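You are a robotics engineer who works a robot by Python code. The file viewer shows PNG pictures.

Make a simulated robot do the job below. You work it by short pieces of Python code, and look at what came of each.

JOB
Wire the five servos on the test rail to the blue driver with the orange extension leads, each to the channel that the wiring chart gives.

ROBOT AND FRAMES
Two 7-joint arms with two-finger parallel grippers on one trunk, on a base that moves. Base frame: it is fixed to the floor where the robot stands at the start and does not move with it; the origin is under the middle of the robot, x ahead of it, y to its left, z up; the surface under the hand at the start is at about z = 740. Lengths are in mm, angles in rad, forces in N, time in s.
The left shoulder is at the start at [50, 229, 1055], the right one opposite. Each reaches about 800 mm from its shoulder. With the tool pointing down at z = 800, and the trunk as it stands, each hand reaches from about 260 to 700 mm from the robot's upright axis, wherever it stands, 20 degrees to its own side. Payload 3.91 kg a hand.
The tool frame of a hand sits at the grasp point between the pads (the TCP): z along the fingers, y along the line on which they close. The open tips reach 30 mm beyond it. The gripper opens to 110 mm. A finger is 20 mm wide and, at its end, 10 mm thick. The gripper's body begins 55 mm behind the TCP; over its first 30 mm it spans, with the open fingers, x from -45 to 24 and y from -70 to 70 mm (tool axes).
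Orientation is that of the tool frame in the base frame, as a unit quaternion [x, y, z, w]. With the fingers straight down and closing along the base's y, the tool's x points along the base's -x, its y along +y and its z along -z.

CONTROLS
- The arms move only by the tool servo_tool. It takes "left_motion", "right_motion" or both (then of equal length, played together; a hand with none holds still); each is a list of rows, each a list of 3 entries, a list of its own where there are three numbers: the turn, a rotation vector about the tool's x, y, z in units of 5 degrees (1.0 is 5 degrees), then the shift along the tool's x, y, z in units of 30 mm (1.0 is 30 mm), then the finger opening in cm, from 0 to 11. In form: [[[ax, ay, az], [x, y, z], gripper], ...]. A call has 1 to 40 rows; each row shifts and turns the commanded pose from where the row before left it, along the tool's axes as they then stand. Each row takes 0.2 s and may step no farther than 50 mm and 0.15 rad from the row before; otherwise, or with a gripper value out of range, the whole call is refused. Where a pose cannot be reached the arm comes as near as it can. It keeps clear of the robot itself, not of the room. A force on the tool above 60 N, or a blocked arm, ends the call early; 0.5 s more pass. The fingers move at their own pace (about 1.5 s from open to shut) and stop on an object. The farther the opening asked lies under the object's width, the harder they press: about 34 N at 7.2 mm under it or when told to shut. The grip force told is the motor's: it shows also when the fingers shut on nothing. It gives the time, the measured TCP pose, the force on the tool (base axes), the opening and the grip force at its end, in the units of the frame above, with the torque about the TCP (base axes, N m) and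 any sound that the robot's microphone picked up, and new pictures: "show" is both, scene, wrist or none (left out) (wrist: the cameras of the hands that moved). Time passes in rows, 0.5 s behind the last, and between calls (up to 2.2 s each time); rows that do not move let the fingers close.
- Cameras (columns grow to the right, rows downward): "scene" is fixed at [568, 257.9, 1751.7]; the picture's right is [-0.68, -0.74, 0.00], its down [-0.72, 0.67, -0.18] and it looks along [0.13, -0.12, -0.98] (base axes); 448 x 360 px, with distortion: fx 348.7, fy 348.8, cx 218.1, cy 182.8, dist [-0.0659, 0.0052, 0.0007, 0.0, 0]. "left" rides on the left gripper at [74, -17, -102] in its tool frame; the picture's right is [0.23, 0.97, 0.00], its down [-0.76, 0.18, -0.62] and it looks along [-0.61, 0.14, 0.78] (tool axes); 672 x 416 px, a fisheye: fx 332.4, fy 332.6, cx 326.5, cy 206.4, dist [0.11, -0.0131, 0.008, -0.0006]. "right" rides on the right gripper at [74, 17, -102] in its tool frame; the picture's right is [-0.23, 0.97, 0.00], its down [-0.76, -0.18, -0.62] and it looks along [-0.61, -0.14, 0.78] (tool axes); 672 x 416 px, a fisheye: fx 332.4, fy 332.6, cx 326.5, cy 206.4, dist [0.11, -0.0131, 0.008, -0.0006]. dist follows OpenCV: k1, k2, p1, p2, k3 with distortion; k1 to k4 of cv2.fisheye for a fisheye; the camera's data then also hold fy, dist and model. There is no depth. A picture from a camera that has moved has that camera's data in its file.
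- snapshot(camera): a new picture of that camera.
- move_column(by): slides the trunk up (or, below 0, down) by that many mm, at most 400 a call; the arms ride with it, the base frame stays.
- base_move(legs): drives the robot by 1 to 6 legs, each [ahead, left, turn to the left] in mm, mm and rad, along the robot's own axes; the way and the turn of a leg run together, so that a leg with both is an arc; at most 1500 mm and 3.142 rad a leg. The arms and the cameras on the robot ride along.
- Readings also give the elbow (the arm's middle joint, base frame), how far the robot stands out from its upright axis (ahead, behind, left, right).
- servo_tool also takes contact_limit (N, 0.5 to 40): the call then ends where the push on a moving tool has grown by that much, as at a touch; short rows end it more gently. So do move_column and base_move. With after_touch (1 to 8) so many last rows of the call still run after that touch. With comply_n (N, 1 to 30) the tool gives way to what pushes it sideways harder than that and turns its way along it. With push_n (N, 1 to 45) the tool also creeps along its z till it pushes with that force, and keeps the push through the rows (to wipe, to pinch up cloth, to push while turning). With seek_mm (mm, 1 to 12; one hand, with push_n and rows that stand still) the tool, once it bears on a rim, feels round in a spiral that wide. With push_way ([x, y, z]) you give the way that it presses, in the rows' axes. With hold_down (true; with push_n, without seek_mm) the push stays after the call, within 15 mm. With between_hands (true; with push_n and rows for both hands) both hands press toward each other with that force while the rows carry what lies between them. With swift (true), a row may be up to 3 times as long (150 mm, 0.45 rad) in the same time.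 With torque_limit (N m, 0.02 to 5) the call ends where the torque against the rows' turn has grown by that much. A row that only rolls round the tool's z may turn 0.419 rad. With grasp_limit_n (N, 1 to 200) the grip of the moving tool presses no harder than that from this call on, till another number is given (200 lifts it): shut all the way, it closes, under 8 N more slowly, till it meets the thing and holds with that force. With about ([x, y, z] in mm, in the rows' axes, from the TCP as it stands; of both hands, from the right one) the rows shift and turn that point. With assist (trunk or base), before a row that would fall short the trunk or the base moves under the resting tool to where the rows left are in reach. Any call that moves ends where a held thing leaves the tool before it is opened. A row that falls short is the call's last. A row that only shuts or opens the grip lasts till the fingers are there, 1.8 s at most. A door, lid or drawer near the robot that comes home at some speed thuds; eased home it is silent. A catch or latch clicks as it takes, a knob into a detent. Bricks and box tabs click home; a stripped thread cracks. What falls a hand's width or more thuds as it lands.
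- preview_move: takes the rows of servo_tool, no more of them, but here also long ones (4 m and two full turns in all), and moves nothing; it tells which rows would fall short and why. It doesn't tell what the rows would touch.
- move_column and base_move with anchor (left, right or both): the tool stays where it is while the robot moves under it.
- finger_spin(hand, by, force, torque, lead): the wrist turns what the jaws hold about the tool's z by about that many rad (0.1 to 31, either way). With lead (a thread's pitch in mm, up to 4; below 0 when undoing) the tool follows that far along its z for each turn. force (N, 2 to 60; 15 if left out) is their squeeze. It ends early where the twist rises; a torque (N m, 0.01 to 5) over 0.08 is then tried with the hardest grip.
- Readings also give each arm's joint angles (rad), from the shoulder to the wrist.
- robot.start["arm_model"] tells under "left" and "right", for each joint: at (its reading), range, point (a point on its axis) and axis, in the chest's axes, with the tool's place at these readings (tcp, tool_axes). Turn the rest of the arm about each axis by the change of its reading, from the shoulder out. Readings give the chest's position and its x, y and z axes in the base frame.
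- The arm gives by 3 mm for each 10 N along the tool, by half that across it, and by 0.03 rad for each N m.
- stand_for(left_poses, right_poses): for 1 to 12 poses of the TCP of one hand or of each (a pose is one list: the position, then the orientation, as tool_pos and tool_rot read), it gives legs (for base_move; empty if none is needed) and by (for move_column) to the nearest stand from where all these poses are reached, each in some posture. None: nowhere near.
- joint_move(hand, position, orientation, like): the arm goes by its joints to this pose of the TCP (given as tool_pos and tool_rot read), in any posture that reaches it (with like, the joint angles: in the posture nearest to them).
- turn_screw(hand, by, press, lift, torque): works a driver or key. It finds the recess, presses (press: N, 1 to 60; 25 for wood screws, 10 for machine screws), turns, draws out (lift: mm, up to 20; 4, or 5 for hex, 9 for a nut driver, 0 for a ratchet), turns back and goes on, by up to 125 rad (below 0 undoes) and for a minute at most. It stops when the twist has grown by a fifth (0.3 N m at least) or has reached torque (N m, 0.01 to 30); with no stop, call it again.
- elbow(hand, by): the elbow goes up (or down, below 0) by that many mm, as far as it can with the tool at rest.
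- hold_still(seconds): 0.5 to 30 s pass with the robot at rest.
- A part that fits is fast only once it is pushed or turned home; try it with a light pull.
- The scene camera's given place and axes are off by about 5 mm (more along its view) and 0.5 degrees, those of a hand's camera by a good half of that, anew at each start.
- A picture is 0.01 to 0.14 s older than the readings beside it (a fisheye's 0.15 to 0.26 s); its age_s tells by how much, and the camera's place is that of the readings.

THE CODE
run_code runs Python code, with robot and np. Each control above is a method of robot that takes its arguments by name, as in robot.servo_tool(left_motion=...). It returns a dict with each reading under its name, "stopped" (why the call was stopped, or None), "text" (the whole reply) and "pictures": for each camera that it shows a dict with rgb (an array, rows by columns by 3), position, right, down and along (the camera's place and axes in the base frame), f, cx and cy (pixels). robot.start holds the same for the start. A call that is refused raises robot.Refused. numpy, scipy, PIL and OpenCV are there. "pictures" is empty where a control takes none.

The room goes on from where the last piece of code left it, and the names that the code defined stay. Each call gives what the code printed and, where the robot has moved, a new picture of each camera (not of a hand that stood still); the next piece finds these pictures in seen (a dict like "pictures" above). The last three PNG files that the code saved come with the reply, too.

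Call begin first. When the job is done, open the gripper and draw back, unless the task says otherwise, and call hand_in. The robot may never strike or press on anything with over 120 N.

Request:
begin()

```text
The code runs in /workdir/runs/start0.
time_s: 0.0
left_tool_pos: [396.0, 264.3, 991.2]
left_tool_rot: [-0.001, 1.0, 0.0, 0.0]
left_force: [0.1, 0.3, -1.0]
left_torque: [-0.03, 0.0, 0.0]
left_grip_width: 110.2
left_finger_force: 0.1
left_joint angles: [1.642, 1.038, -1.234, 1.979, -1.37, 1.92, -2.157]
left_elbow: [222.9, 486.2, 1075.4]
right_tool_pos: [479.6, -30.9, 1086.1]
right_tool_rot: [0.0, 1.0, 0.0, 0.0]
right_force: [0.5, -0.4, -0.4]
right_torque: [-0.01, -0.03, 0.01]
right_grip_width: 110.0
right_finger_force: 0.0
right_joint angles: [1.852, 0.176, -1.246, 1.218, -1.422, 2.011, -2.021]
right_elbow: [343.4, -265.5, 1146.6]
trunk travel left (down, up): [-275.0, 228.0]
robot x, y, heading: [-2.4, -0.2, 0.001]
stands out: [526.0, 295.0, 554.0, 335.0]
chest position: [-0.4, 0.5, 1056.1]
chest axes: [[1.0, 0.0, 0.0], [0.0, 1.0, 0.0], [0.0, 0.0, 1.0]]
at 0 s; pictures: scene, right, left
```

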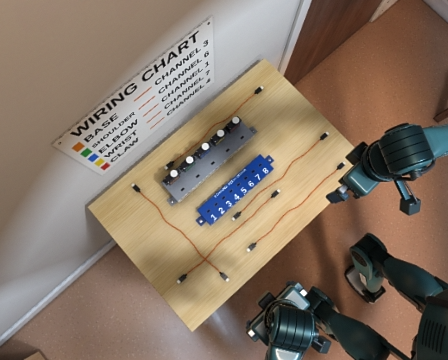

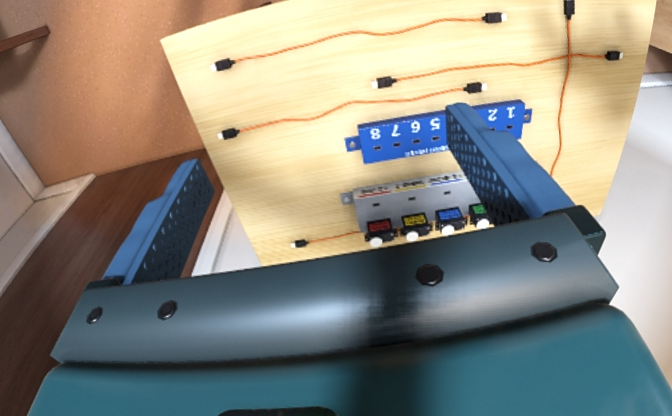

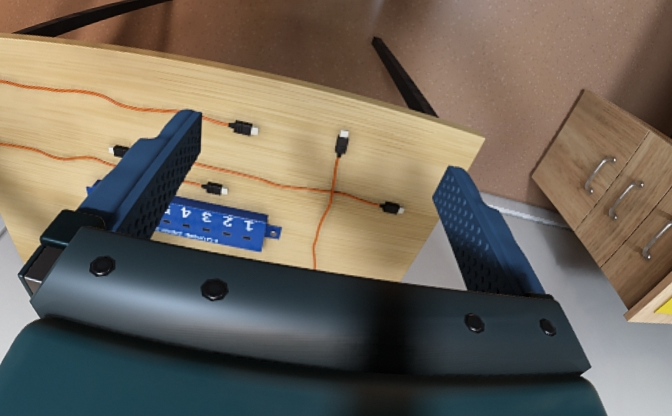

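```python
import cv2, json
from PIL import Image
print(robot.start.keys())
print(robot.start['arm_model'])
for k,p in robot.start['pictures'].items():
    print(k,{a:(b if a!='rgb' else b.shape) for a,b in p.items()})
im=robot.start['pictures']['scene']['rgb']
Image.fromarray(im).crop((40,0,380,340)).resize((1360,1360),Image.LANCZOS).save('s.png')
```

```text
dict_keys(['stopped', 'text', 'time_s', 'left_tool_pos', 'left_tool_rot', 'left_force', 'left_torque', 'left_grip_width', 'left_finger_force', 'left_joint angles', 'left_elbow', 'right_tool_pos', 'right_tool_rot', 'right_force', 'right_torque', 'right_grip_width', 'right_finger_force', 'right_joint angles', 'right_elbow', 'trunk travel left (down, up)', 'robot x, y, heading', 'stands out', 'chest position', 'chest axes', 'pictures', 'arm_model'])
{'left': {'at': [1.64305, 1.03847, -1.23465, 1.97938, -1.37008, 1.91899, -2.15758], 'range': [[-1.15192, 2.96706], [-0.40143, 2.56563], [-2.56563, 2.56563], [0.03491, 2.51327], [-2.86234, 2.86234], [-2.00713, 2.00713], [-3.00197, 3.00197]], 'point': [[50.0, 164.6, 0.0], [50.0, 229.0, 0.0], [97.1, 309.1, 3.4], [222.7, 486.5, 19.1], [288.3, 423.4, 55.6], [394.7, 263.9, 125.2], [394.7, 263.9, 70.2]], 'axis': [[0.0, -1.0, 0.0], [-0.0722, 0.0, 0.9974], [-0.5063, -0.8616, -0.0367], [0.3516, -0.1674, -0.9211], [-0.5215, 0.782, -0.3412], [0.8319, 0.5549, 0.0002], [-0.0001, -0.0001, 1.0]], 'slides': [False, False, False, False, False, False, False], 'tcp': [394.7, 263.9, -64.8], 'tool_axes': [[-1.0, -0.0014, -0.0001], [-0.0014, 1.0, 0.0001], [0.0001, 0.0001, -1.0]]}, 'right': {'at': [1.85162, 0.17663, -1.24599, 1.21824, -1.42192, 2.00992, -2.02092], 'range': [[-1.15192, 2.96706], [-0.40143, 2.56563], [-2.56563, 2.56563], [0.03491, 2.51327], [-2.86234, 2.86234], [-2.00713, 2.00713],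 [-3.00197, 3.00197]], 'point': [[50.0, -164.6, 0.0], [50.0, -229.0, 0.0], [138.0, -245.3, 25.4], [344.7, -264.8, 91.6], [399.7, -196.3, 135.1], [480.1, -30.1, 221.9], [480.1, -30.1, 166.9]], 'axis': [[0.0, -1.0, 0.0], [0.2771, 0.0, -0.9608], [0.9459, -0.1758, 0.2728], [-0.3165, -0.3141, 0.8951], [0.3938, 0.8149, 0.4252], [-0.9004, 0.4351, 0.0], [0.0, 0.0, -1.0]], 'slides': [False, False, False, False, False, False, False], 'tcp': [480.1, -30.1, 31.9], 'tool_axes': [[-1.0, -0.0001, 0.0], [-0.0001, 1.0, 0.0], [0.0, 0.0, -1.0]]}}
scene {'position': array([ 568. ,  257.9, 1751.7]), 'right': array([-0.6769, -0.7361,  0.    ]), 'down': array([-0.7238,  0.6656, -0.182 ]), 'along': array([ 0.134 , -0.1232, -0.9833]), 'f': 348.7, 'cx': 218.1, 'cy': 182.8, 'fy': 348.8, 'dist': array([-0.0659,  0.0052,  0.0007,  0.    ,  0.    ]), 'model': 'radial', 'age_s': 0.109, 'rgb': (360, 448, 3)}
right {'position': array([ 407.3,  -13.8, 1190.4]), 'right': array([ 2.275e-01,  9.738e-01, -3.000e-04]), 'down': array([ 0.7607, -0.1775,  0.6244]), 'along': array([ 0.6079, -0.1422, -0.7812]), 'f': 332.4, 'cx': 326.5, 'cy': 206.4, 'fy': 332.6, 'dist': array([ 0.11  , -0.0131,  0.008 , -0.0006]), 'model': 'fisheye', 'age_s': 0.197, 'rgb': (416, 672, 3)}
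left {'position': array([ 319.6,  246.2, 1089.8]), 'right': array([-0.2279,  0.9737,  0.001 ]), 'down': array([0.7613, 0.1776, 0.6237]), 'along': array([ 0.6071,  0.1429, -0.7817]), 'f': 332.4, 'cx': 326.5, 'cy': 206.4, 'fy': 332.6, 'dist': array([ 0.11  , -0.0131,  0.008 , -0.0006]), 'model': 'fisheye', 'age_s': 0.202, 'rgb': (416, 672, 3)}
at 0 s; pictures: s.png
```

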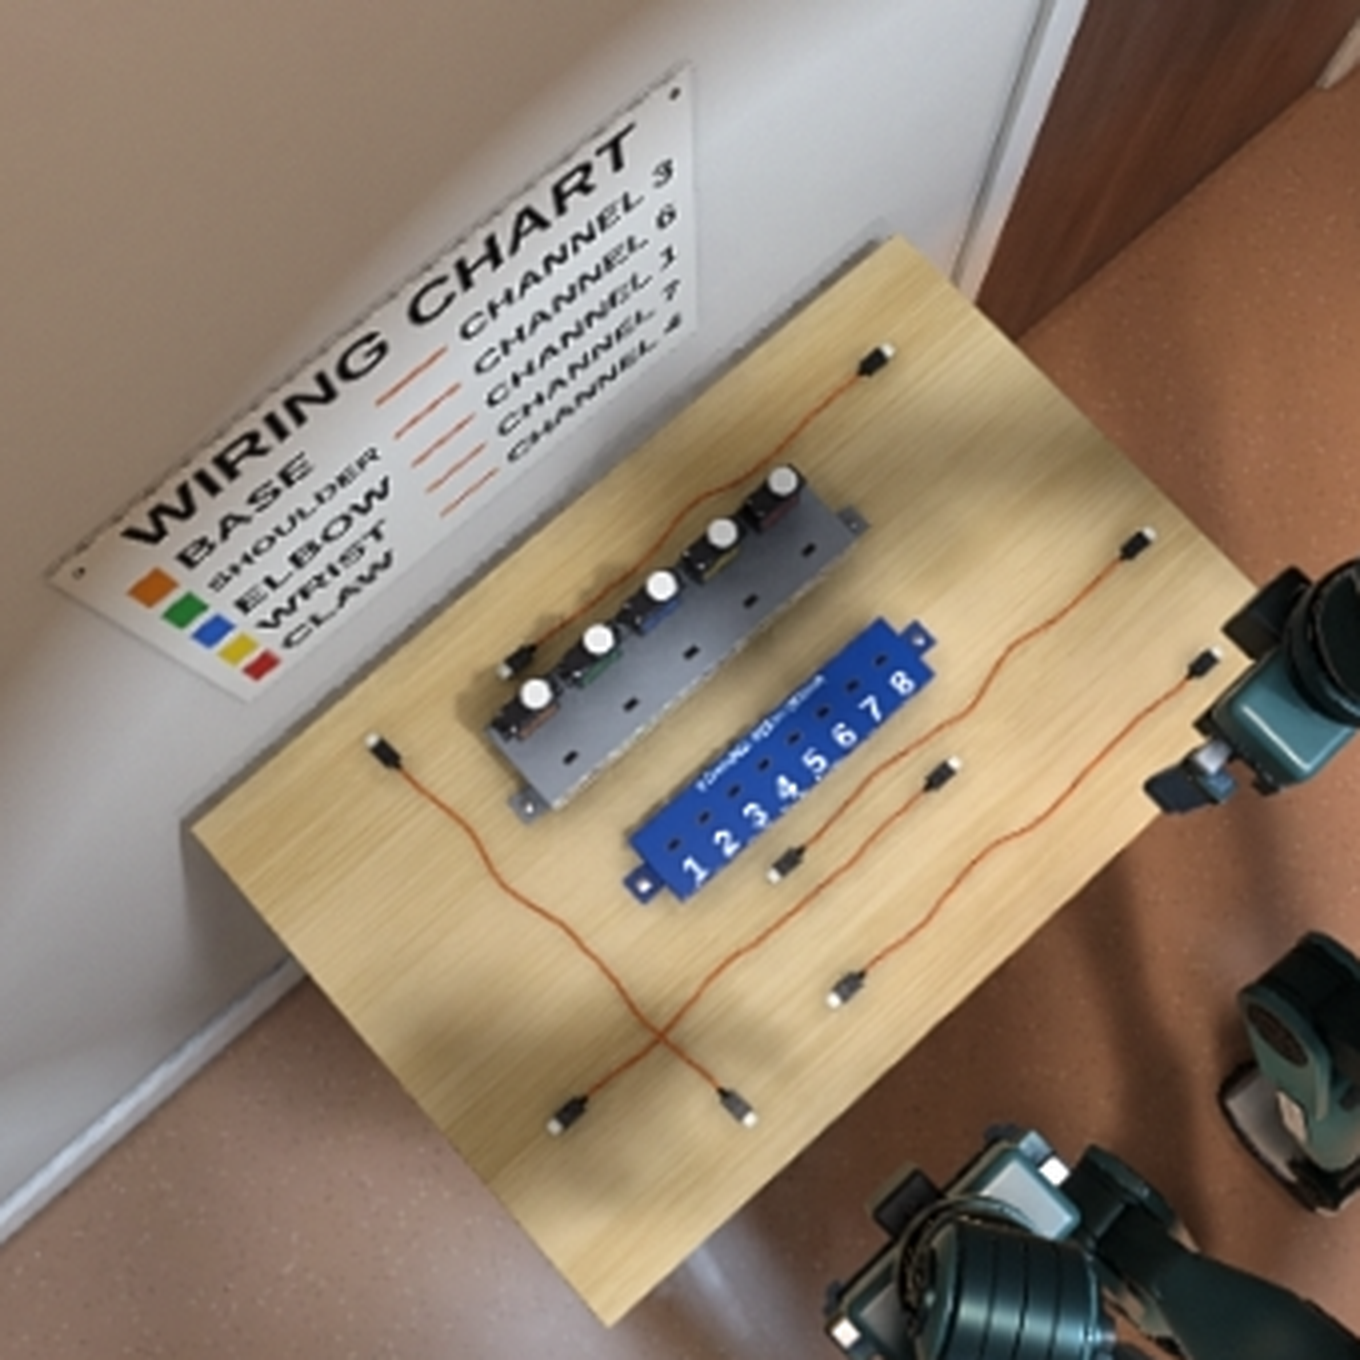

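```python
from scipy.spatial.transform import Rotation as Rot
from PIL import ImageDraw
np.set_printoptions(precision=2,suppress=True,linewidth=150)
def Kof(p): return np.array([[p['f'],0,p['cx']],[0,p['fy'],p['cy']],[0,0,1.]])
def Rof(p):
    R=np.array([p['right'],p['down'],p['along']]).T
    u,s,vt=np.linalg.svd(R); return u@vt
def ray(p,uv):
    uv=np.array(uv,float).reshape(-1,1,2)
    if p['model']=='fisheye': n=cv2.fisheye.undistortPoints(uv,Kof(p),np.array(p['dist'],float))
    else: n=cv2.undistortPoints(uv,Kof(p),np.array(p['dist'],float))
    n=n.reshape(-1,2); d=np.c_[n,np.ones(len(n))]@Rof(p).T
    return d/np.linalg.norm(d,axis=1)[:,None]
def onz(p,uv,z):
    d=ray(p,uv); o=np.array(p['position']); t=(z-o[2])/d[:,2]
    return (o+d*t[:,None]).squeeze()
def proj(p,P):
    P=np.array(P,float).reshape(-1,3); c=(P-np.array(p['position']))@Rof(p)
    if p['model']=='fisheye':
        r=np.hypot(c[:,0],c[:,1]); th=np.arctan2(r,c[:,2]); k=p['dist']
        td=th*(1+k[0]*th**2+k[1]*th**4+k[2]*th**6+k[3]*th**8)
        s=td/np.maximum(r,1e-9)
        return np.c_[p['f']*c[:,0]*s+p['cx'],p['fy']*c[:,1]*s+p['cy']]
    x=c[:,0]/c[:,2];y=c[:,1]/c[:,2];k=p['dist'];r2=x*x+y*y
    g=1+k[0]*r2+k[1]*r2**2+k[4]*r2**3
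    xd=x*g+2*k[2]*x*y+k[3]*(r2+2*x*x); yd=y*g+k[2]*(r2+2*y*y)+2*k[3]*x*y
    return np.c_[p['f']*xd+p['cx'],p['fy']*yd+p['cy']]
def ortho(p,z,x0,x1,y0,y1,s,fn=None,grid=50):
    # top view: up=+x, left=+y
    xs=np.arange(x1,x0,-1/s); ys=np.arange(y1,y0,-1/s)
    Y,X=np.meshgrid(ys,xs); P=np.c_[X.ravel(),Y.ravel(),np.full(X.size,z)]
    uv=proj(p,P).astype(np.float32)
    im=cv2.remap(p['rgb'],uv[:,0].reshape(X.shape),uv[:,1].reshape(X.shape),cv2.INTER_CUBIC)
    if fn:
        I=Image.fromarray(im); D=ImageDraw.Draw(I,'RGBA')
        if grid:
            for x in np.arange(np.ceil(x0/grid)*grid,x1,grid):
                D.line([(0,(x1-x)*s),(I.width,(x1-x)*s)],fill=(0,255,255,70)); D.text((2,(x1-x)*s),str(int(x)),fill=(255,0,255,255))
            for y in np.arange(np.ceil(y0/grid)*grid,y1,grid):
                D.line([((y1-y)*s,0),((y1-y)*s,I.height)],fill=(0,255,255,70)); D.text(((y1-y)*s+2,2),str(int(y)),fill=(255,0,255,255))
        I.save(fn)
    return im
S0=robot.start['pictures']
ortho(S0['scene'],740,380,1000,-150,650,1.6,'o.png');
ortho(S0['right'],740,380,1000,-150,650,1.6,'o2.png');
ortho(S0['left'],740,380,1000,-150,650,1.6,'o3.png');
```

```text
at 0 s; pictures: o.png, o2.png, o3.png
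```

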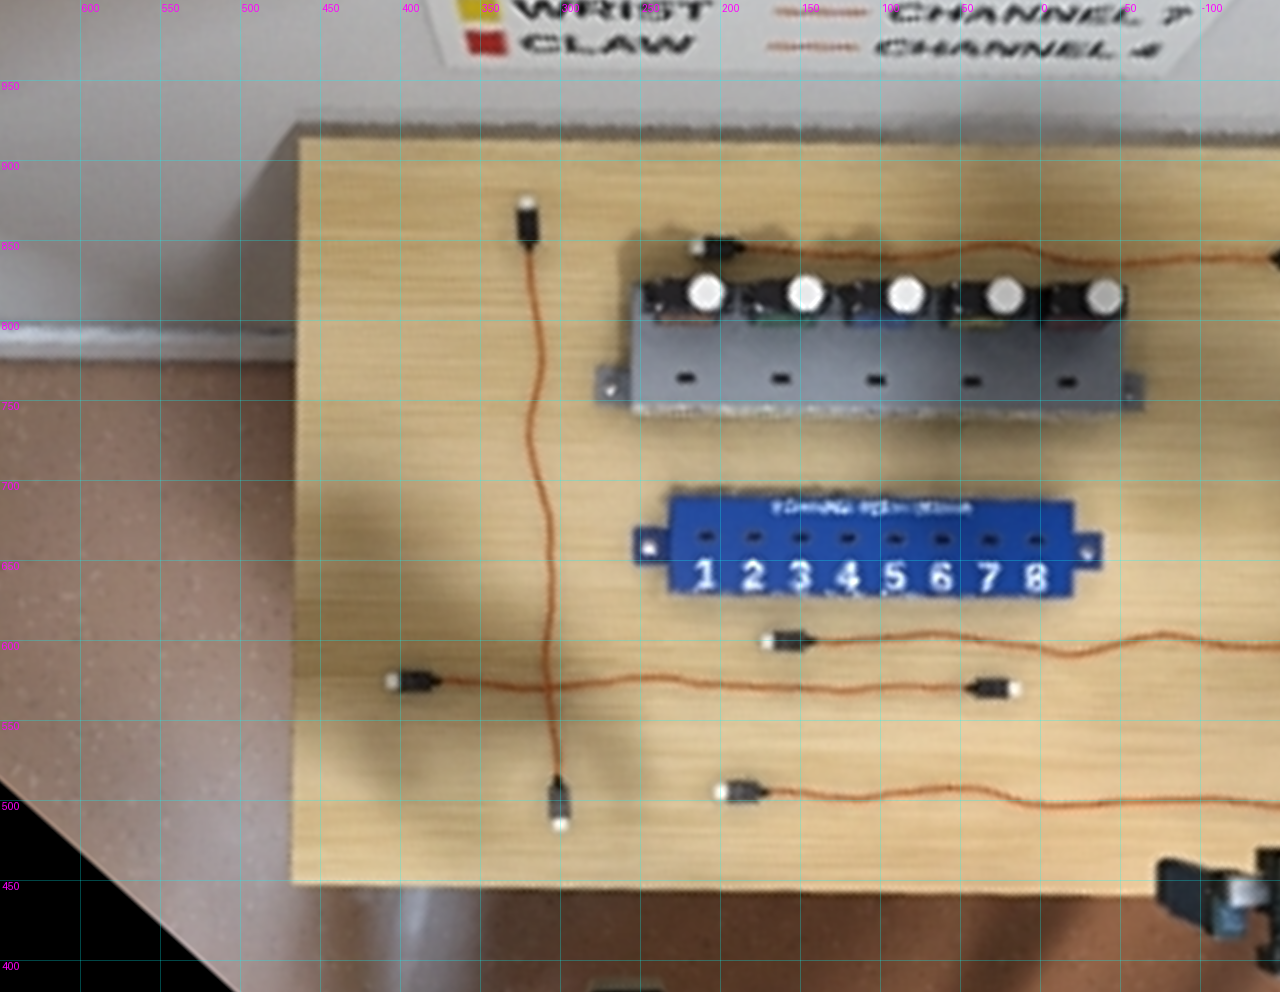

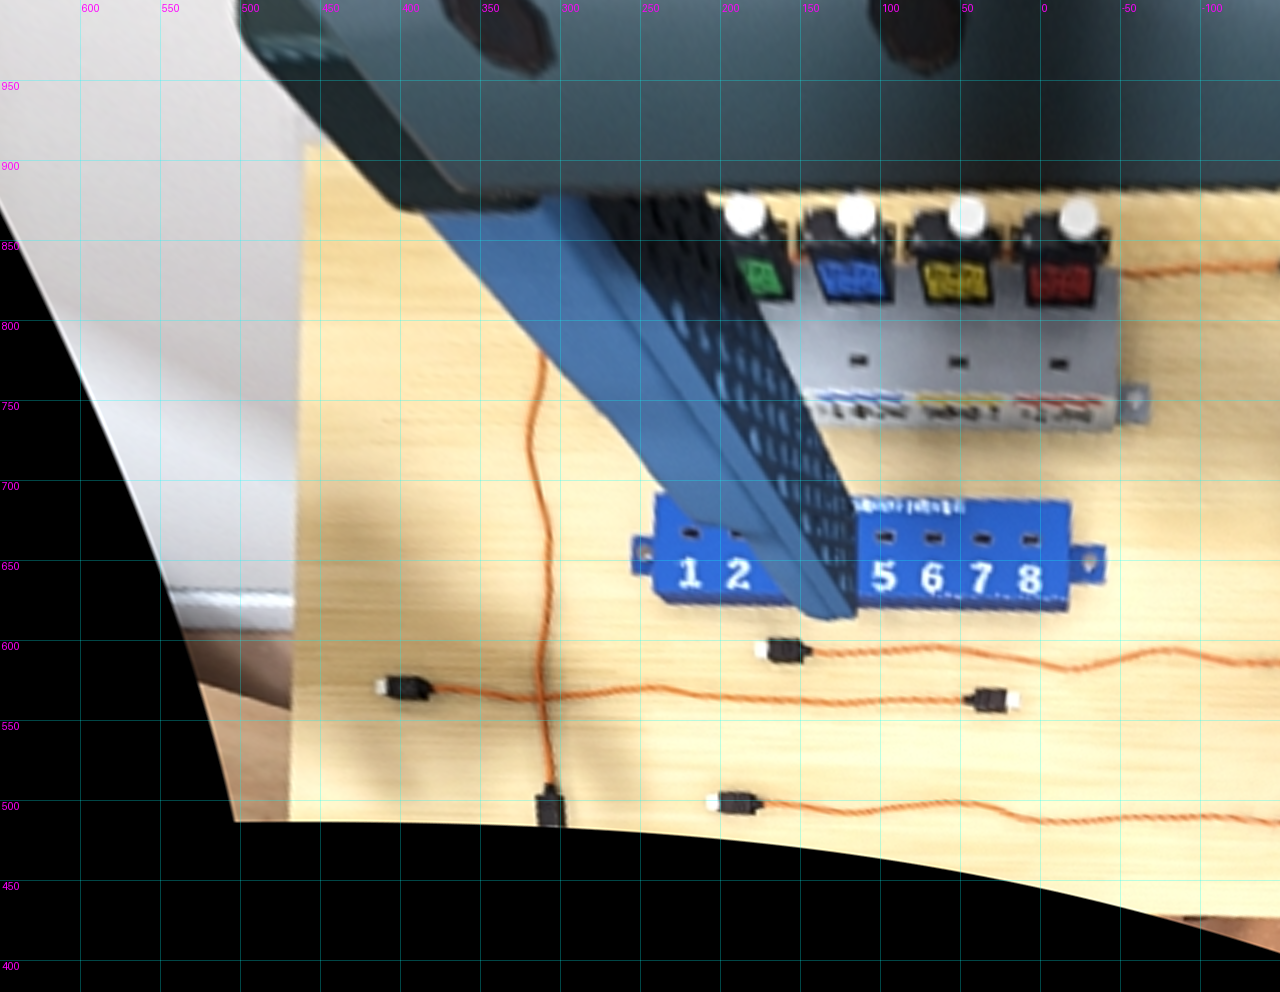

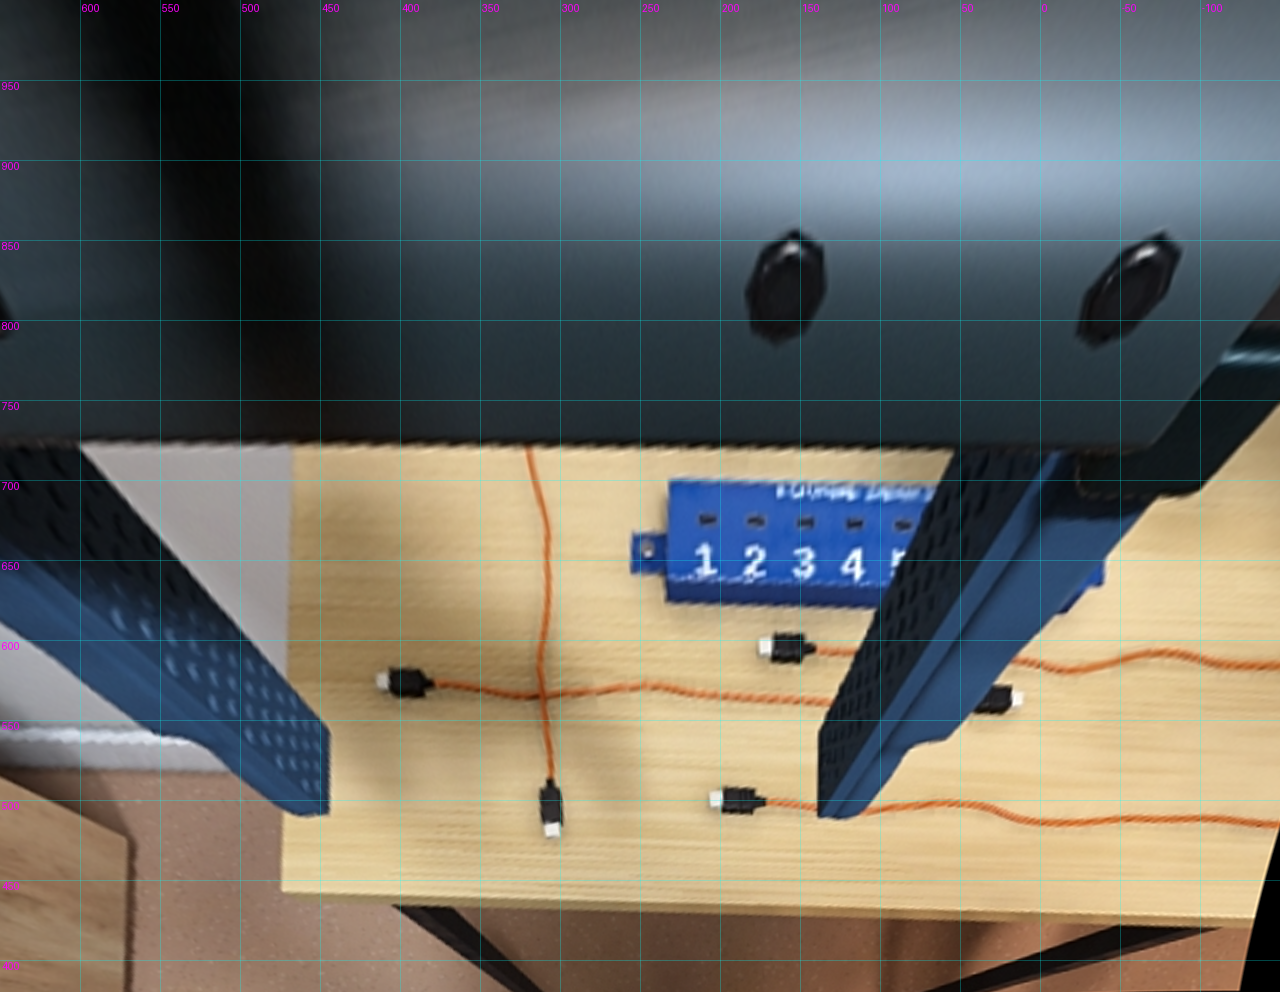

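```python
ST=dict(robot.start); GR={'left':11.0,'right':11.0}
def upd(r):
    for k,v in r.items():
        if k not in('pictures','text'): ST[k]=v
    return r
def pose(h): return np.array(ST[h+'_tool_pos'],float),Rot.from_quat(ST[h+'_tool_rot']).as_matrix()
def rows_between(p0,R0,p1,R1,g,step=25,ang=0.1,n=None,about=None):
    rv=Rot.from_matrix(R0.T@R1).as_rotvec()
    a=np.zeros(3) if about is None else np.array(about,float)
    q0=p0+R0@a; q1=p1+R1@a
    if n is None: n=int(max(1,np.ceil(max(np.linalg.norm(p1-p0),np.linalg.norm(q1-q0))/step),np.ceil(np.linalg.norm(rv)/ang)))
    rows=[];R=R0;p=p0
    for i in range(n):
        Rn=R@Rot.from_rotvec(rv/n).as_matrix()
        pn=q0+(q1-q0)*(i+1)/n-Rn@a
        rows.append([(rv/n/np.radians(5)).tolist(),(R.T@(pn-p)/30).tolist(),float(g)])
        R=Rn;p=pn
    return rows
def still(g,n=1): return [[[0,0,0],[0,0,0],float(g)] for _ in range(n)]
def brief(h,r=None):
    p,R=pose(h)
    print(h,'t',ST['time_s'],'p',p,'z',R[:,2],'x',R[:,0],'F',ST[h+'_force'],'w',ST[h+'_grip_width'],ST[h+'_finger_force'],'q',ST[h+'_joint angles'],'stop',ST.get('stopped'))
def servo(h,rows,**kw):
    r=None
    for i in range(0,len(rows),40):
        r=upd(robot.servo_tool(**{h+'_motion':rows[i:i+40]},**kw))
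        if r['stopped']: print('STOPPED',r['stopped']);break
    return r
def go(h,p1=None,R1=None,g=None,step=25,ang=0.1,about=None,quiet=False,**kw):
    p0,R0=pose(h)
    p1=p0 if p1 is None else np.array(p1,float); R1=R0 if R1 is None else R1
    if g is not None: GR[h]=g
    r=servo(h,rows_between(p0,R0,p1,R1,GR[h],step,ang,about=about),**kw)
    p,R=pose(h)
    if not quiet:
        brief(h); print('   err',p-p1,np.degrees(Rot.from_matrix(R@R1.T).as_rotvec()))
    return r
def Rzx(z,x):
    z=np.array(z,float);z/=np.linalg.norm(z);x=np.array(x,float);x=x-z*(x@z);x/=np.linalg.norm(x)
    return np.c_[x,np.cross(z,x),z]
def snap(c):
    r=robot.snapshot(camera=c); return r['pictures'][c]
def zoom(p,box,s,fn):
    I=Image.fromarray(p['rgb']).crop(box); I.resize((int(I.width*s),int(I.height*s)),Image.BICUBIC).save(fn)
p,R=pose('left')
rows=rows_between(p,R,p+[30,0,0],Rot.from_euler('y',-20,degrees=True).as_matrix()@R,11)
print(robot.preview_move(left_motion=rows)['text'])
r=go('left',p+[30,0,0],Rot.from_euler('y',-20,degrees=True).as_matrix()@R)
print(r['text'])
```

```text
every row is in reach
left t 1.2 p [423.  264.2 989. ] z [ 0.35  0.   -0.94] x [-0.94 -0.   -0.35] F [-0.3, -0.7, 0.0] w 110.2 0.2 q [1.662, 1.127, -1.267, 2.131, -1.632, 1.686, -2.155] stop None
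   err [-3.  -0.1 -2.2] [ 0.13 -0.28  0.03]
time_s: 1.2
left_tool_pos: [423.0, 264.2, 989.0]
left_tool_rot: [-0.001, 0.984, 0.001, 0.176]
left_force: [-0.3, -0.7, 0.0]
left_torque: [-0.01, 0.01, 0.04]
left_grip_width: 110.2
left_finger_force: 0.2
left_joint angles: [1.662, 1.127, -1.267, 2.131, -1.632, 1.686, -2.155]
left_elbow: [198.4, 500.6, 1075.9]
right_tool_pos: [479.4, -30.8, 1086.2]
right_tool_rot: [0.0, 1.0, 0.0, 0.0]
right_force: [0.2, 1.0, -0.5]
right_torque: [0.03, -0.01, 0.01]
right_grip_width: 110.0
right_finger_force: 0.1
right_joint angles: [1.854, 0.176, -1.246, 1.216, -1.421, 2.011, -2.021]
right_elbow: [343.4, -263.8, 1145.5]
left joints allow a turn about the tool's z of: [0.698, -5.061]
trunk travel left (down, up): [-275.0, 228.0]
robot x, y, heading: [-2.4, -0.2, 0.001]
stands out: [525.0, 295.0, 567.0, 335.0]
chest position: [0.7, -0.3, 1053.4]
chest axes: [[1.0, 0.0, 0.0001], [0.0, 1.0, -0.0001], [-0.0001, 0.0001, 1.0]]
at 1 s; pictures: scene, left
```

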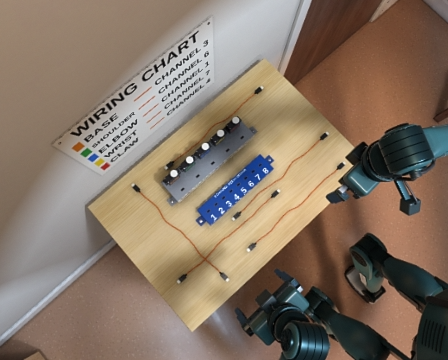

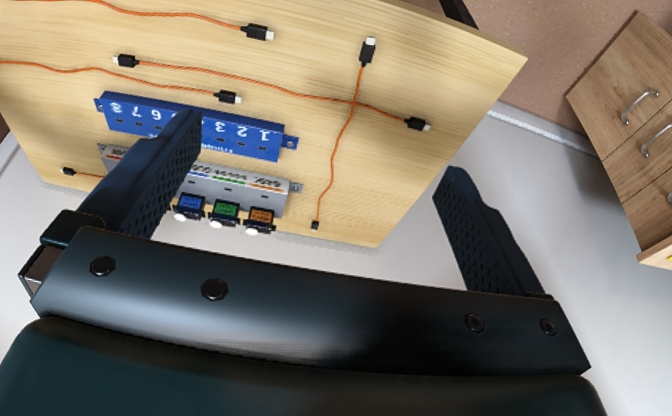

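```python
for i in range(3):
    r=upd(robot.hold_still(seconds=0.5)); brief('left'); print(ST['chest position'],ST['robot x, y, heading'])
AM=robot.start['arm_model']
def fk(h,q,full=False):
    m=AM[h]; R=np.eye(3); t=np.zeros(3); pts=[];axs=[]
    for i in range(7):
        a=np.array(m['axis'][i]);a/=np.linalg.norm(a); c=np.array(m['point'][i])
        pts.append(R@c+t);axs.append(R@a)
        Ri=Rot.from_rotvec(a*(q[i]-m['at'][i])).as_matrix()
        t=R@(c-Ri@c)+t; R=R@Ri
    p=R@np.array(m['tcp'])+t; Rt=R@np.array(m['tool_axes']).T
    return (p,Rt,np.array(pts),np.array(axs)) if full else (p,Rt)
def chest(): return np.array(ST['chest position']),np.array(ST['chest axes']).T
for h in('left','right'):
    c,C=chest(); p,R=fk(h,ST[h+'_joint angles']); print(c+C@p,pose(h)[0],np.degrees(Rot.from_matrix(C@R@pose(h)[1].T).as_rotvec()))
def ik(h,p,R,q0,c=None,C=None,it=150):
    if c is None: c,C=chest()
    if C is None: C=np.eye(3)
    p=C.T@(np.array(p)-c);R=C.T@R; q=np.array(q0,float); rg=np.array(AM[h]['range'])
    for k in range(it):
        pp,RR,pts,axs=fk(h,q,True)
        e=np.r_[(p-pp)/300,Rot.from_matrix(R@RR.T).as_rotvec()]
        if np.linalg.norm(e)<1e-4: break
        J=np.r_[np.cross(axs,pp-pts).T/300,axs.T]
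        w=np.clip(np.minimum(q-rg[:,0],rg[:,1]-q)/0.5,0.05,1)
        dq=w*(J.T@np.linalg.solve(J@np.diag(w)@J.T+1e-3*np.eye(6),e))
        dq*=min(1,0.3/np.abs(dq).max())
        q=np.clip(q+dq,rg[:,0],rg[:,1])
    return q,np.linalg.norm(e),np.minimum(q-rg[:,0],rg[:,1]-q).min()
```

```text
left t 1.7 p [422.9 264.1 988.9] z [ 0.34  0.   -0.94] x [-0.94 -0.   -0.34] F [-0.1, 0.2, 0.3] w 110.2 0.1 q [1.662, 1.127, -1.267, 2.131, -1.63, 1.688, -2.155] stop None
[0.8, -0.3, 1053.4] [-2.4, -0.2, 0.001]
left t 2.2 p [422.9 264.2 989. ] z [ 0.34  0.   -0.94] x [-0.94 -0.   -0.34] F [0.0, 0.6, -0.1] w 110.2 0.0 q [1.662, 1.127, -1.267, 2.131, -1.63, 1.688, -2.155] stop None
[0.8, -0.3, 1053.4] [-2.4, -0.2, 0.001]
left t 2.7 p [422.9 264.1 989. ] z [ 0.34  0.   -0.94] x [-0.94 -0.   -0.34] F [0.8, 0.2, 0.2] w 110.2 0.1 q [1.662, 1.127, -1.267, 2.131, -1.63, 1.688, -2.155] stop None
[0.8, -0.3, 1053.4] [-2.4, -0.2, 0.001]
[424.47 263.59 988.71] [422.9 264.1 989. ] [-0.07  0.01  0.05]
[ 480.9   -30.48 1086.36] [ 479.6  -30.9 1086.1] [-0.   -0.03 -0.05]
at 3 s; pictures: scene
```

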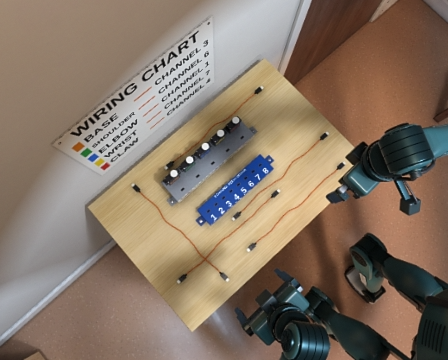

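```python
def Ry(a): return Rot.from_euler('y',a,degrees=True).as_matrix()
def Rz(a): return Rot.from_euler('z',a,degrees=True).as_matrix()
def Rx(a): return Rot.from_euler('x',a,degrees=True).as_matrix()
RD=np.diag([-1.,1,-1])
p,R=pose('left')
tgt=[680,170,940];Rt=Ry(-65)@RD
print(robot.preview_move(left_motion=rows_between(p,R,np.array(tgt,float),Rt,11))['text'])
go('left',tgt,Rt)
A=snap('left'); zoom(A,(0,0,672,416),2,'a.png')
I=Image.open('a.png').rotate(180);I.save('a.png')
```

```text
every row is in reach
left t 5.6 p [680.4 168.6 940.8] z [ 0.91 -0.   -0.43] x [-0.43 -0.01 -0.91] F [-0.8, 0.5, 0.3] w 110.2 0.1 q [1.426, 0.623, -1.461, 1.543, -2.71, 0.997, -1.904] stop None
   err [ 0.4 -1.4  0.8] [-0.32  0.16  0.07]
at 6 s; pictures: scene, left, a.png
```

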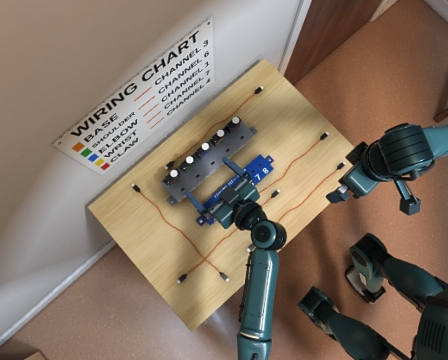

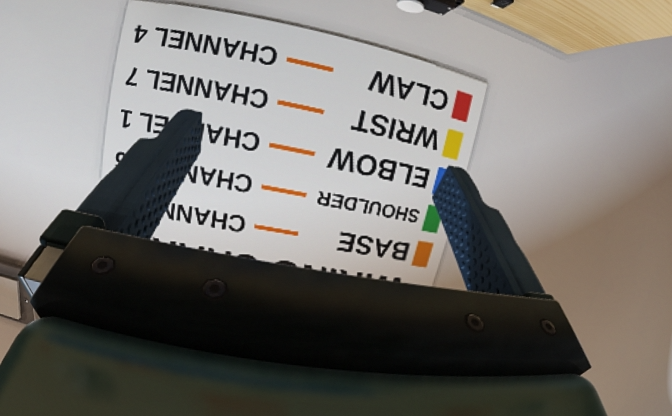

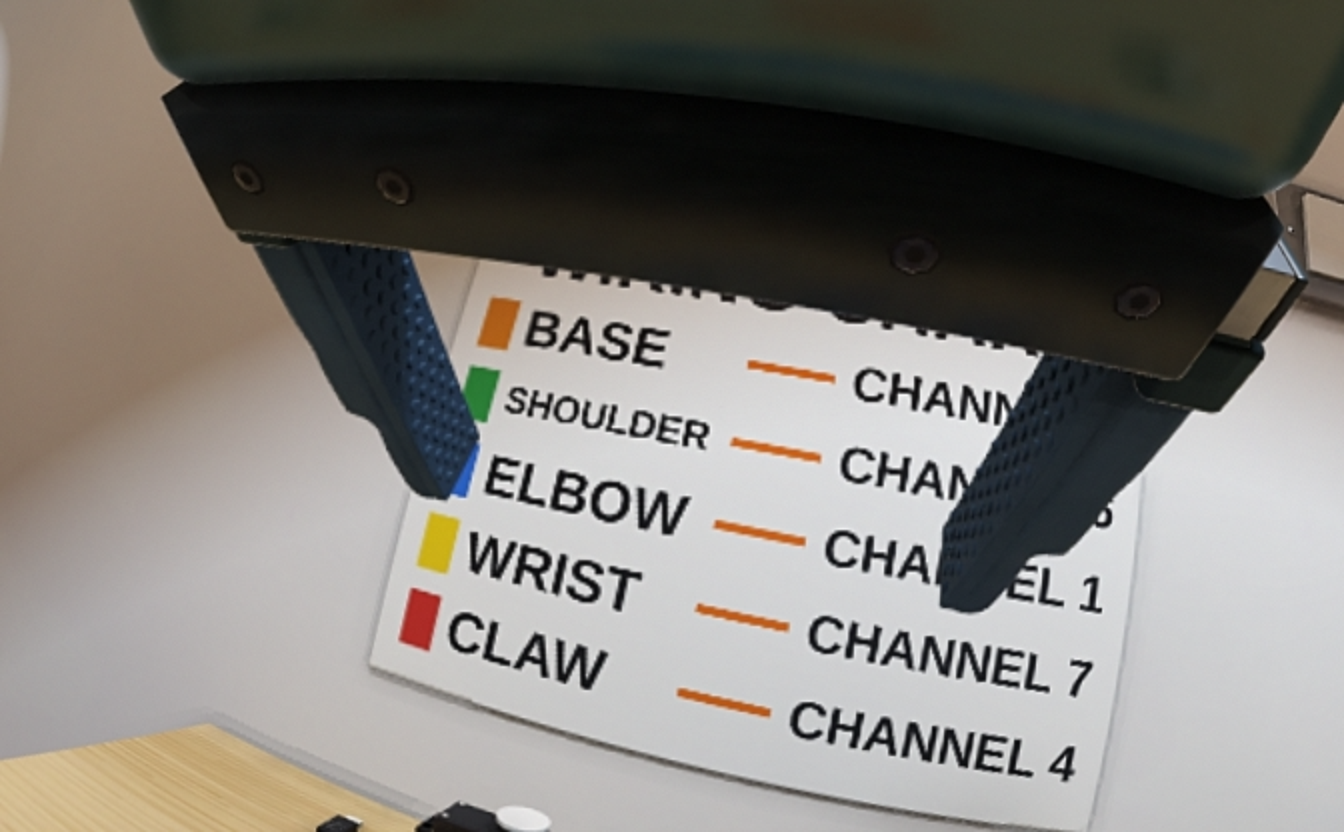

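```python
def sv(p,fn,s=2,rot=180,box=(0,0,672,416)):
    I=Image.fromarray(p['rgb']).crop(box); I=I.resize((int(I.width*s),int(I.height*s)),Image.BICUBIC).rotate(rot,expand=True); I.save(fn)
go('left',[680,70,980],Ry(-65)@RD)
A=snap('left'); sv(A,'a.png',1.5)
go('left',[660,110,880],RD)
VL=[]
def view(h,L=None):
    upd(robot.hold_still(seconds=0.5)); p=snap(h); p['tool']=pose(h); p['hand']=h
    if L is not None: L.append(p)
    return p
B=view('left',VL); sv(B,'b.png',2)
```

```text
left t 7.0 p [680.7  69.1 980.4] z [ 0.91  0.   -0.42] x [-0.42 -0.   -0.91] F [-0.5, -0.4, 0.1] w 110.2 0.1 q [1.504, 0.363, -1.452, 1.435, -2.693, 1.161, -1.88] stop None
   err [ 0.7 -0.9  0.4] [-0.03 -0.19  0.25]
left t 9.9 p [660.8 110.1 885.1] z [ 0.07  0.01 -1.  ] x [-1.    0.01 -0.07] F [0.6, -0.6, 0.0] w 110.2 0.0 q [1.583, -0.094, -1.339, 0.216, -1.819, 1.571, -2.843] stop None
   err [0.8 0.1 5.1] [ 0.34 -3.78 -0.34]
at 10 s; pictures: scene, left, a.png, b.png
```

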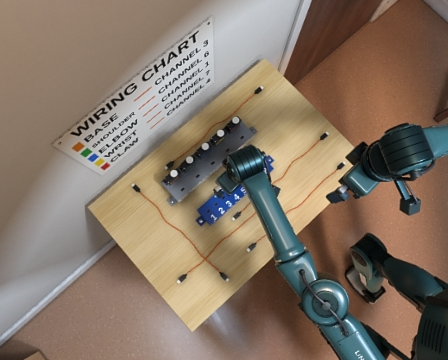

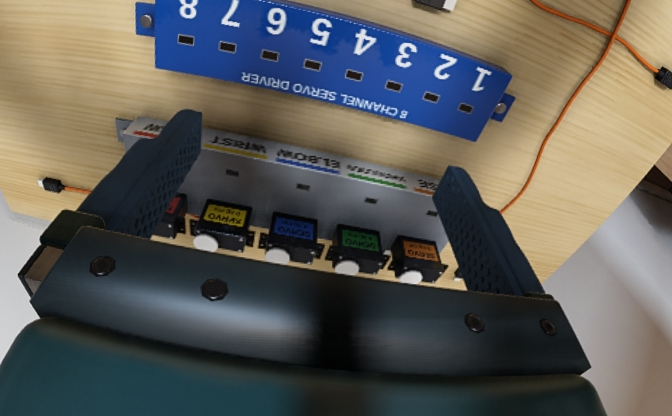

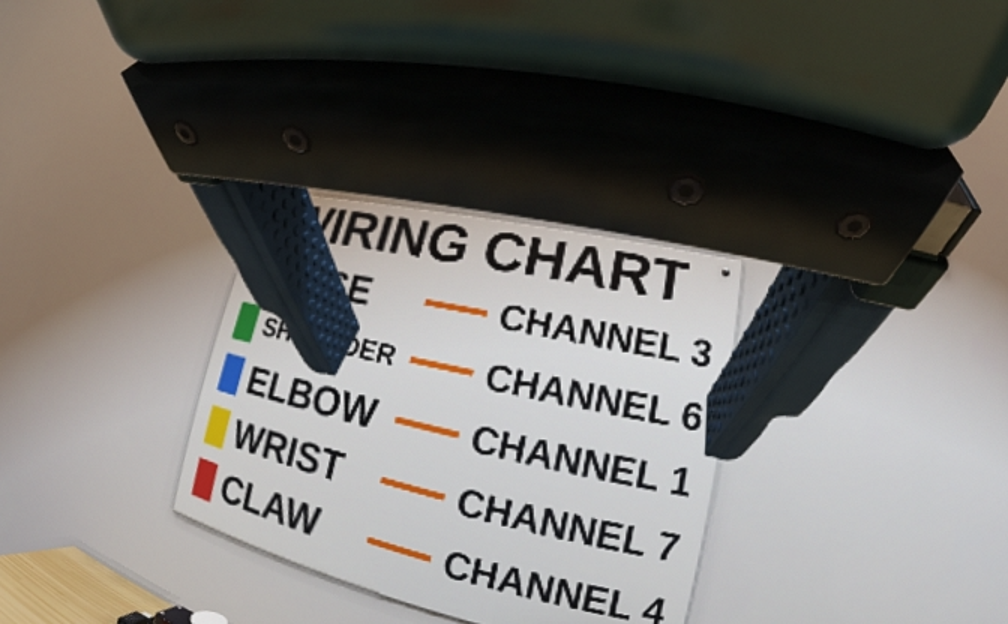

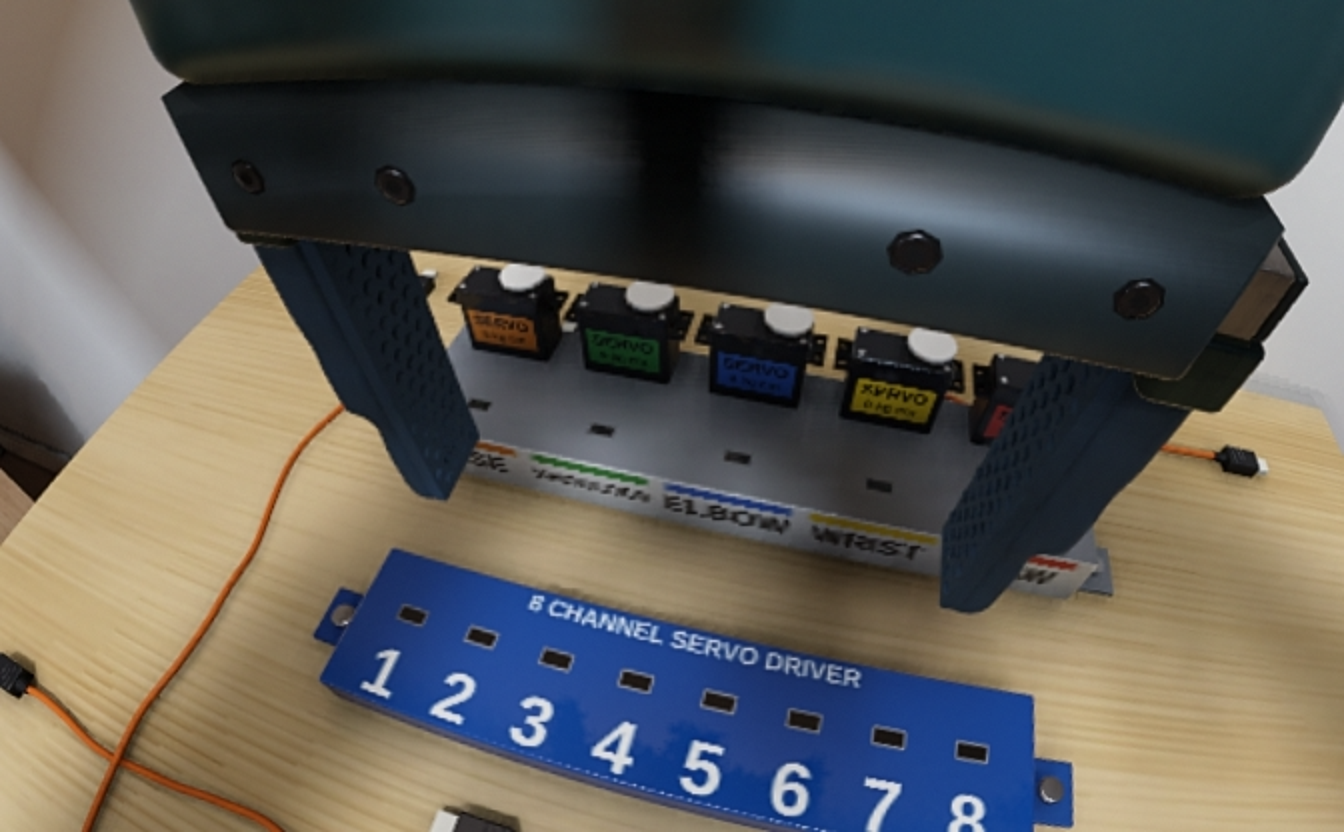

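```python
print(onz(S0['left'],[(375,38),(170,0)],0))
go('left',[520,190,830],Ry(10)@RD)
B=view('left',VL); sv(B,'b.png',2)
go('left',[520,300,800],Ry(10)@RD)
B=view('left',VL); sv(B,'c.png',2)
```

```text
[[ 475.46  439.66    0.  ]
 [ 480.26 -212.92    0.  ]]
left t 12.3 p [517.1 190.  831.1] z [-0.17 -0.   -0.99] x [-0.99  0.    0.17] F [0.2, 0.4, 0.6] w 110.2 0.0 q [1.33, 0.56, -1.286, 1.339, -1.682, 1.794, -2.386] stop None
   err [-2.9  0.   1.1] [-0.24 -0.24 -0.09]
left t 14.2 p [523.6 301.6 799.7] z [-0.18  0.   -0.98] x [-0.98  0.    0.18] F [-1.0, -0.1, -1.4] w 110.2 0.0 q [1.285, 0.742, -1.299, 1.257, -1.709, 1.737, -2.649] stop None
   err [ 3.6  1.6 -0.3] [-0.01  0.33 -0.11]
at 15 s; pictures: scene, left, b.png, c.png
```

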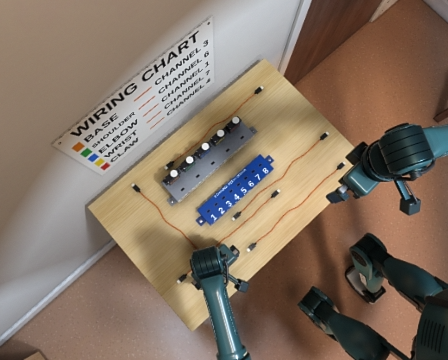

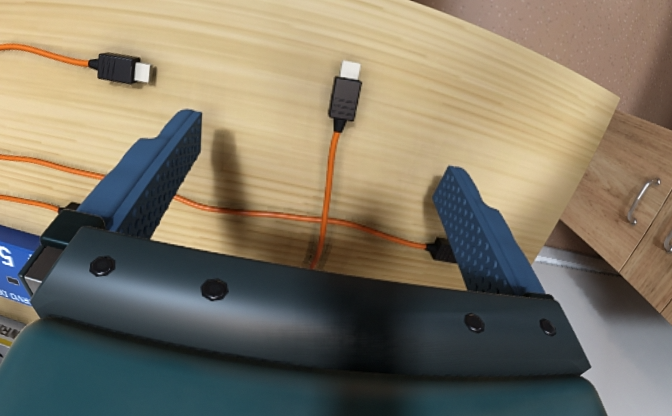

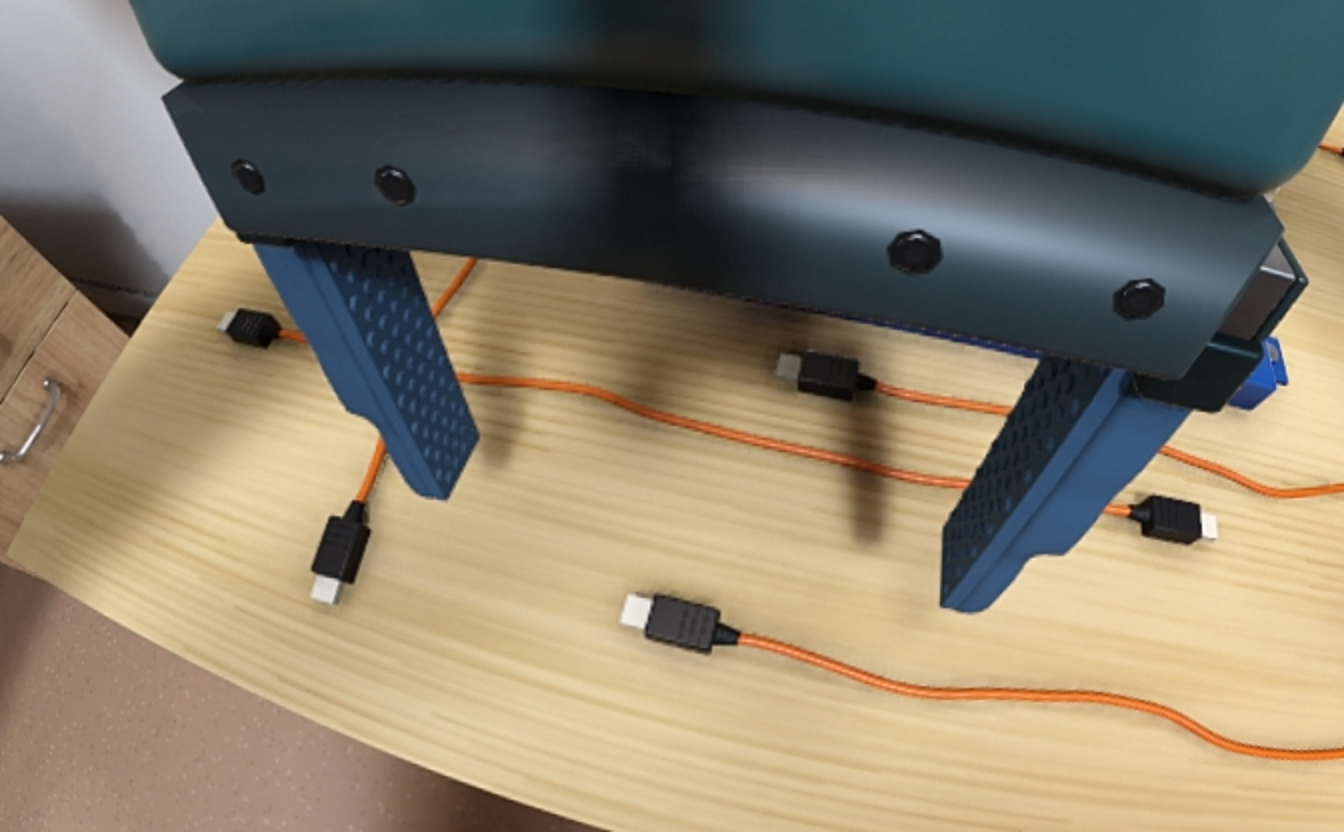

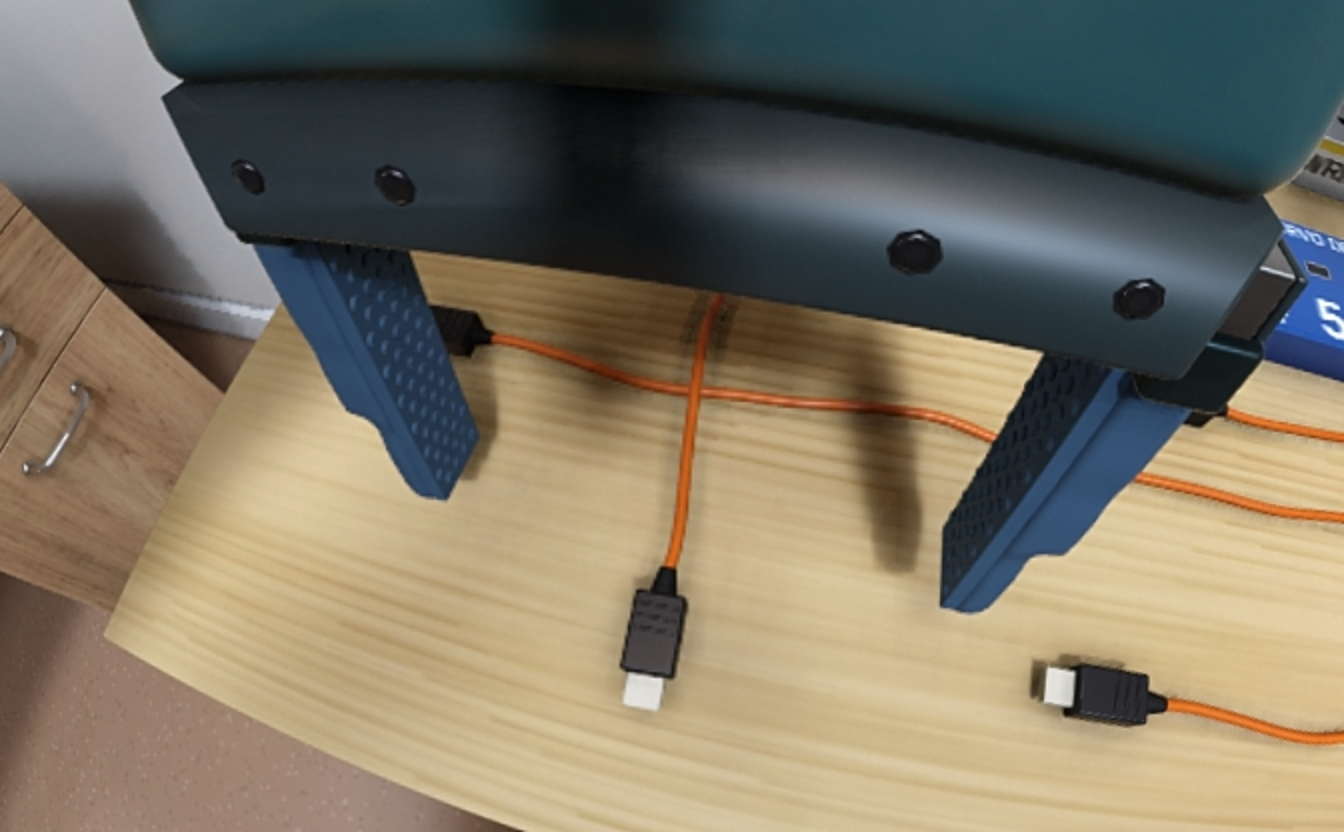

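```python
ortho(B,746,470,530,180,330,9,'o.png',grid=10)
go('left',[480,300,960],RD)
r=upd(robot.base_move(legs=[[80,100,0]],contact_limit=20)); print(r['text'])
```

```text
left t 16.7 p [478.2 298.  959.7] z [ 0.  0. -1.] x [-1.  0. -0.] F [-0.5, -0.5, 0.0] w 110.2 0.0 q [1.562, 0.949, -1.285, 1.658, -1.555, 1.847, -2.431] stop None
   err [-1.8 -2.  -0.3] [ 0.11 -0.23  0.  ]
time_s: 20.0
left_tool_pos: [557.3, 396.6, 959.4]
left_tool_rot: [0.0, 1.0, 0.001, 0.002]
left_force: [-0.6, 0.7, 0.1]
left_torque: [0.01, -0.01, 0.01]
left_grip_width: 110.2
left_finger_force: 0.1
left_joint angles: [1.564, 0.948, -1.285, 1.658, -1.555, 1.848, -2.431]
left_elbow: [329.0, 568.7, 1066.6]
right_tool_pos: [559.7, 69.6, 1086.2]
right_tool_rot: [0.0, 1.0, 0.0, 0.0]
right_force: [0.0, -0.2, -1.4]
right_torque: [-0.01, 0.01, -0.03]
right_grip_width: 110.0
right_finger_force: 0.1
right_joint angles: [1.834, 0.183, -1.248, 1.239, -1.429, 2.0, -2.012]
right_elbow: [424.0, -170.3, 1147.9]
trunk travel left (down, up): [-283.0, 220.0]
robot x, y, heading: [81.1, 98.7, 0.003]
stands out: [526.0, 295.0, 538.0, 337.0]
chest position: [79.0, 99.3, 1062.8]
chest axes: [[1.0, 0.0, 0.0], [0.0, 1.0, 0.0002], [0.0, -0.0002, 1.0]]
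at 20 s; pictures: scene, right, left, o.png
```

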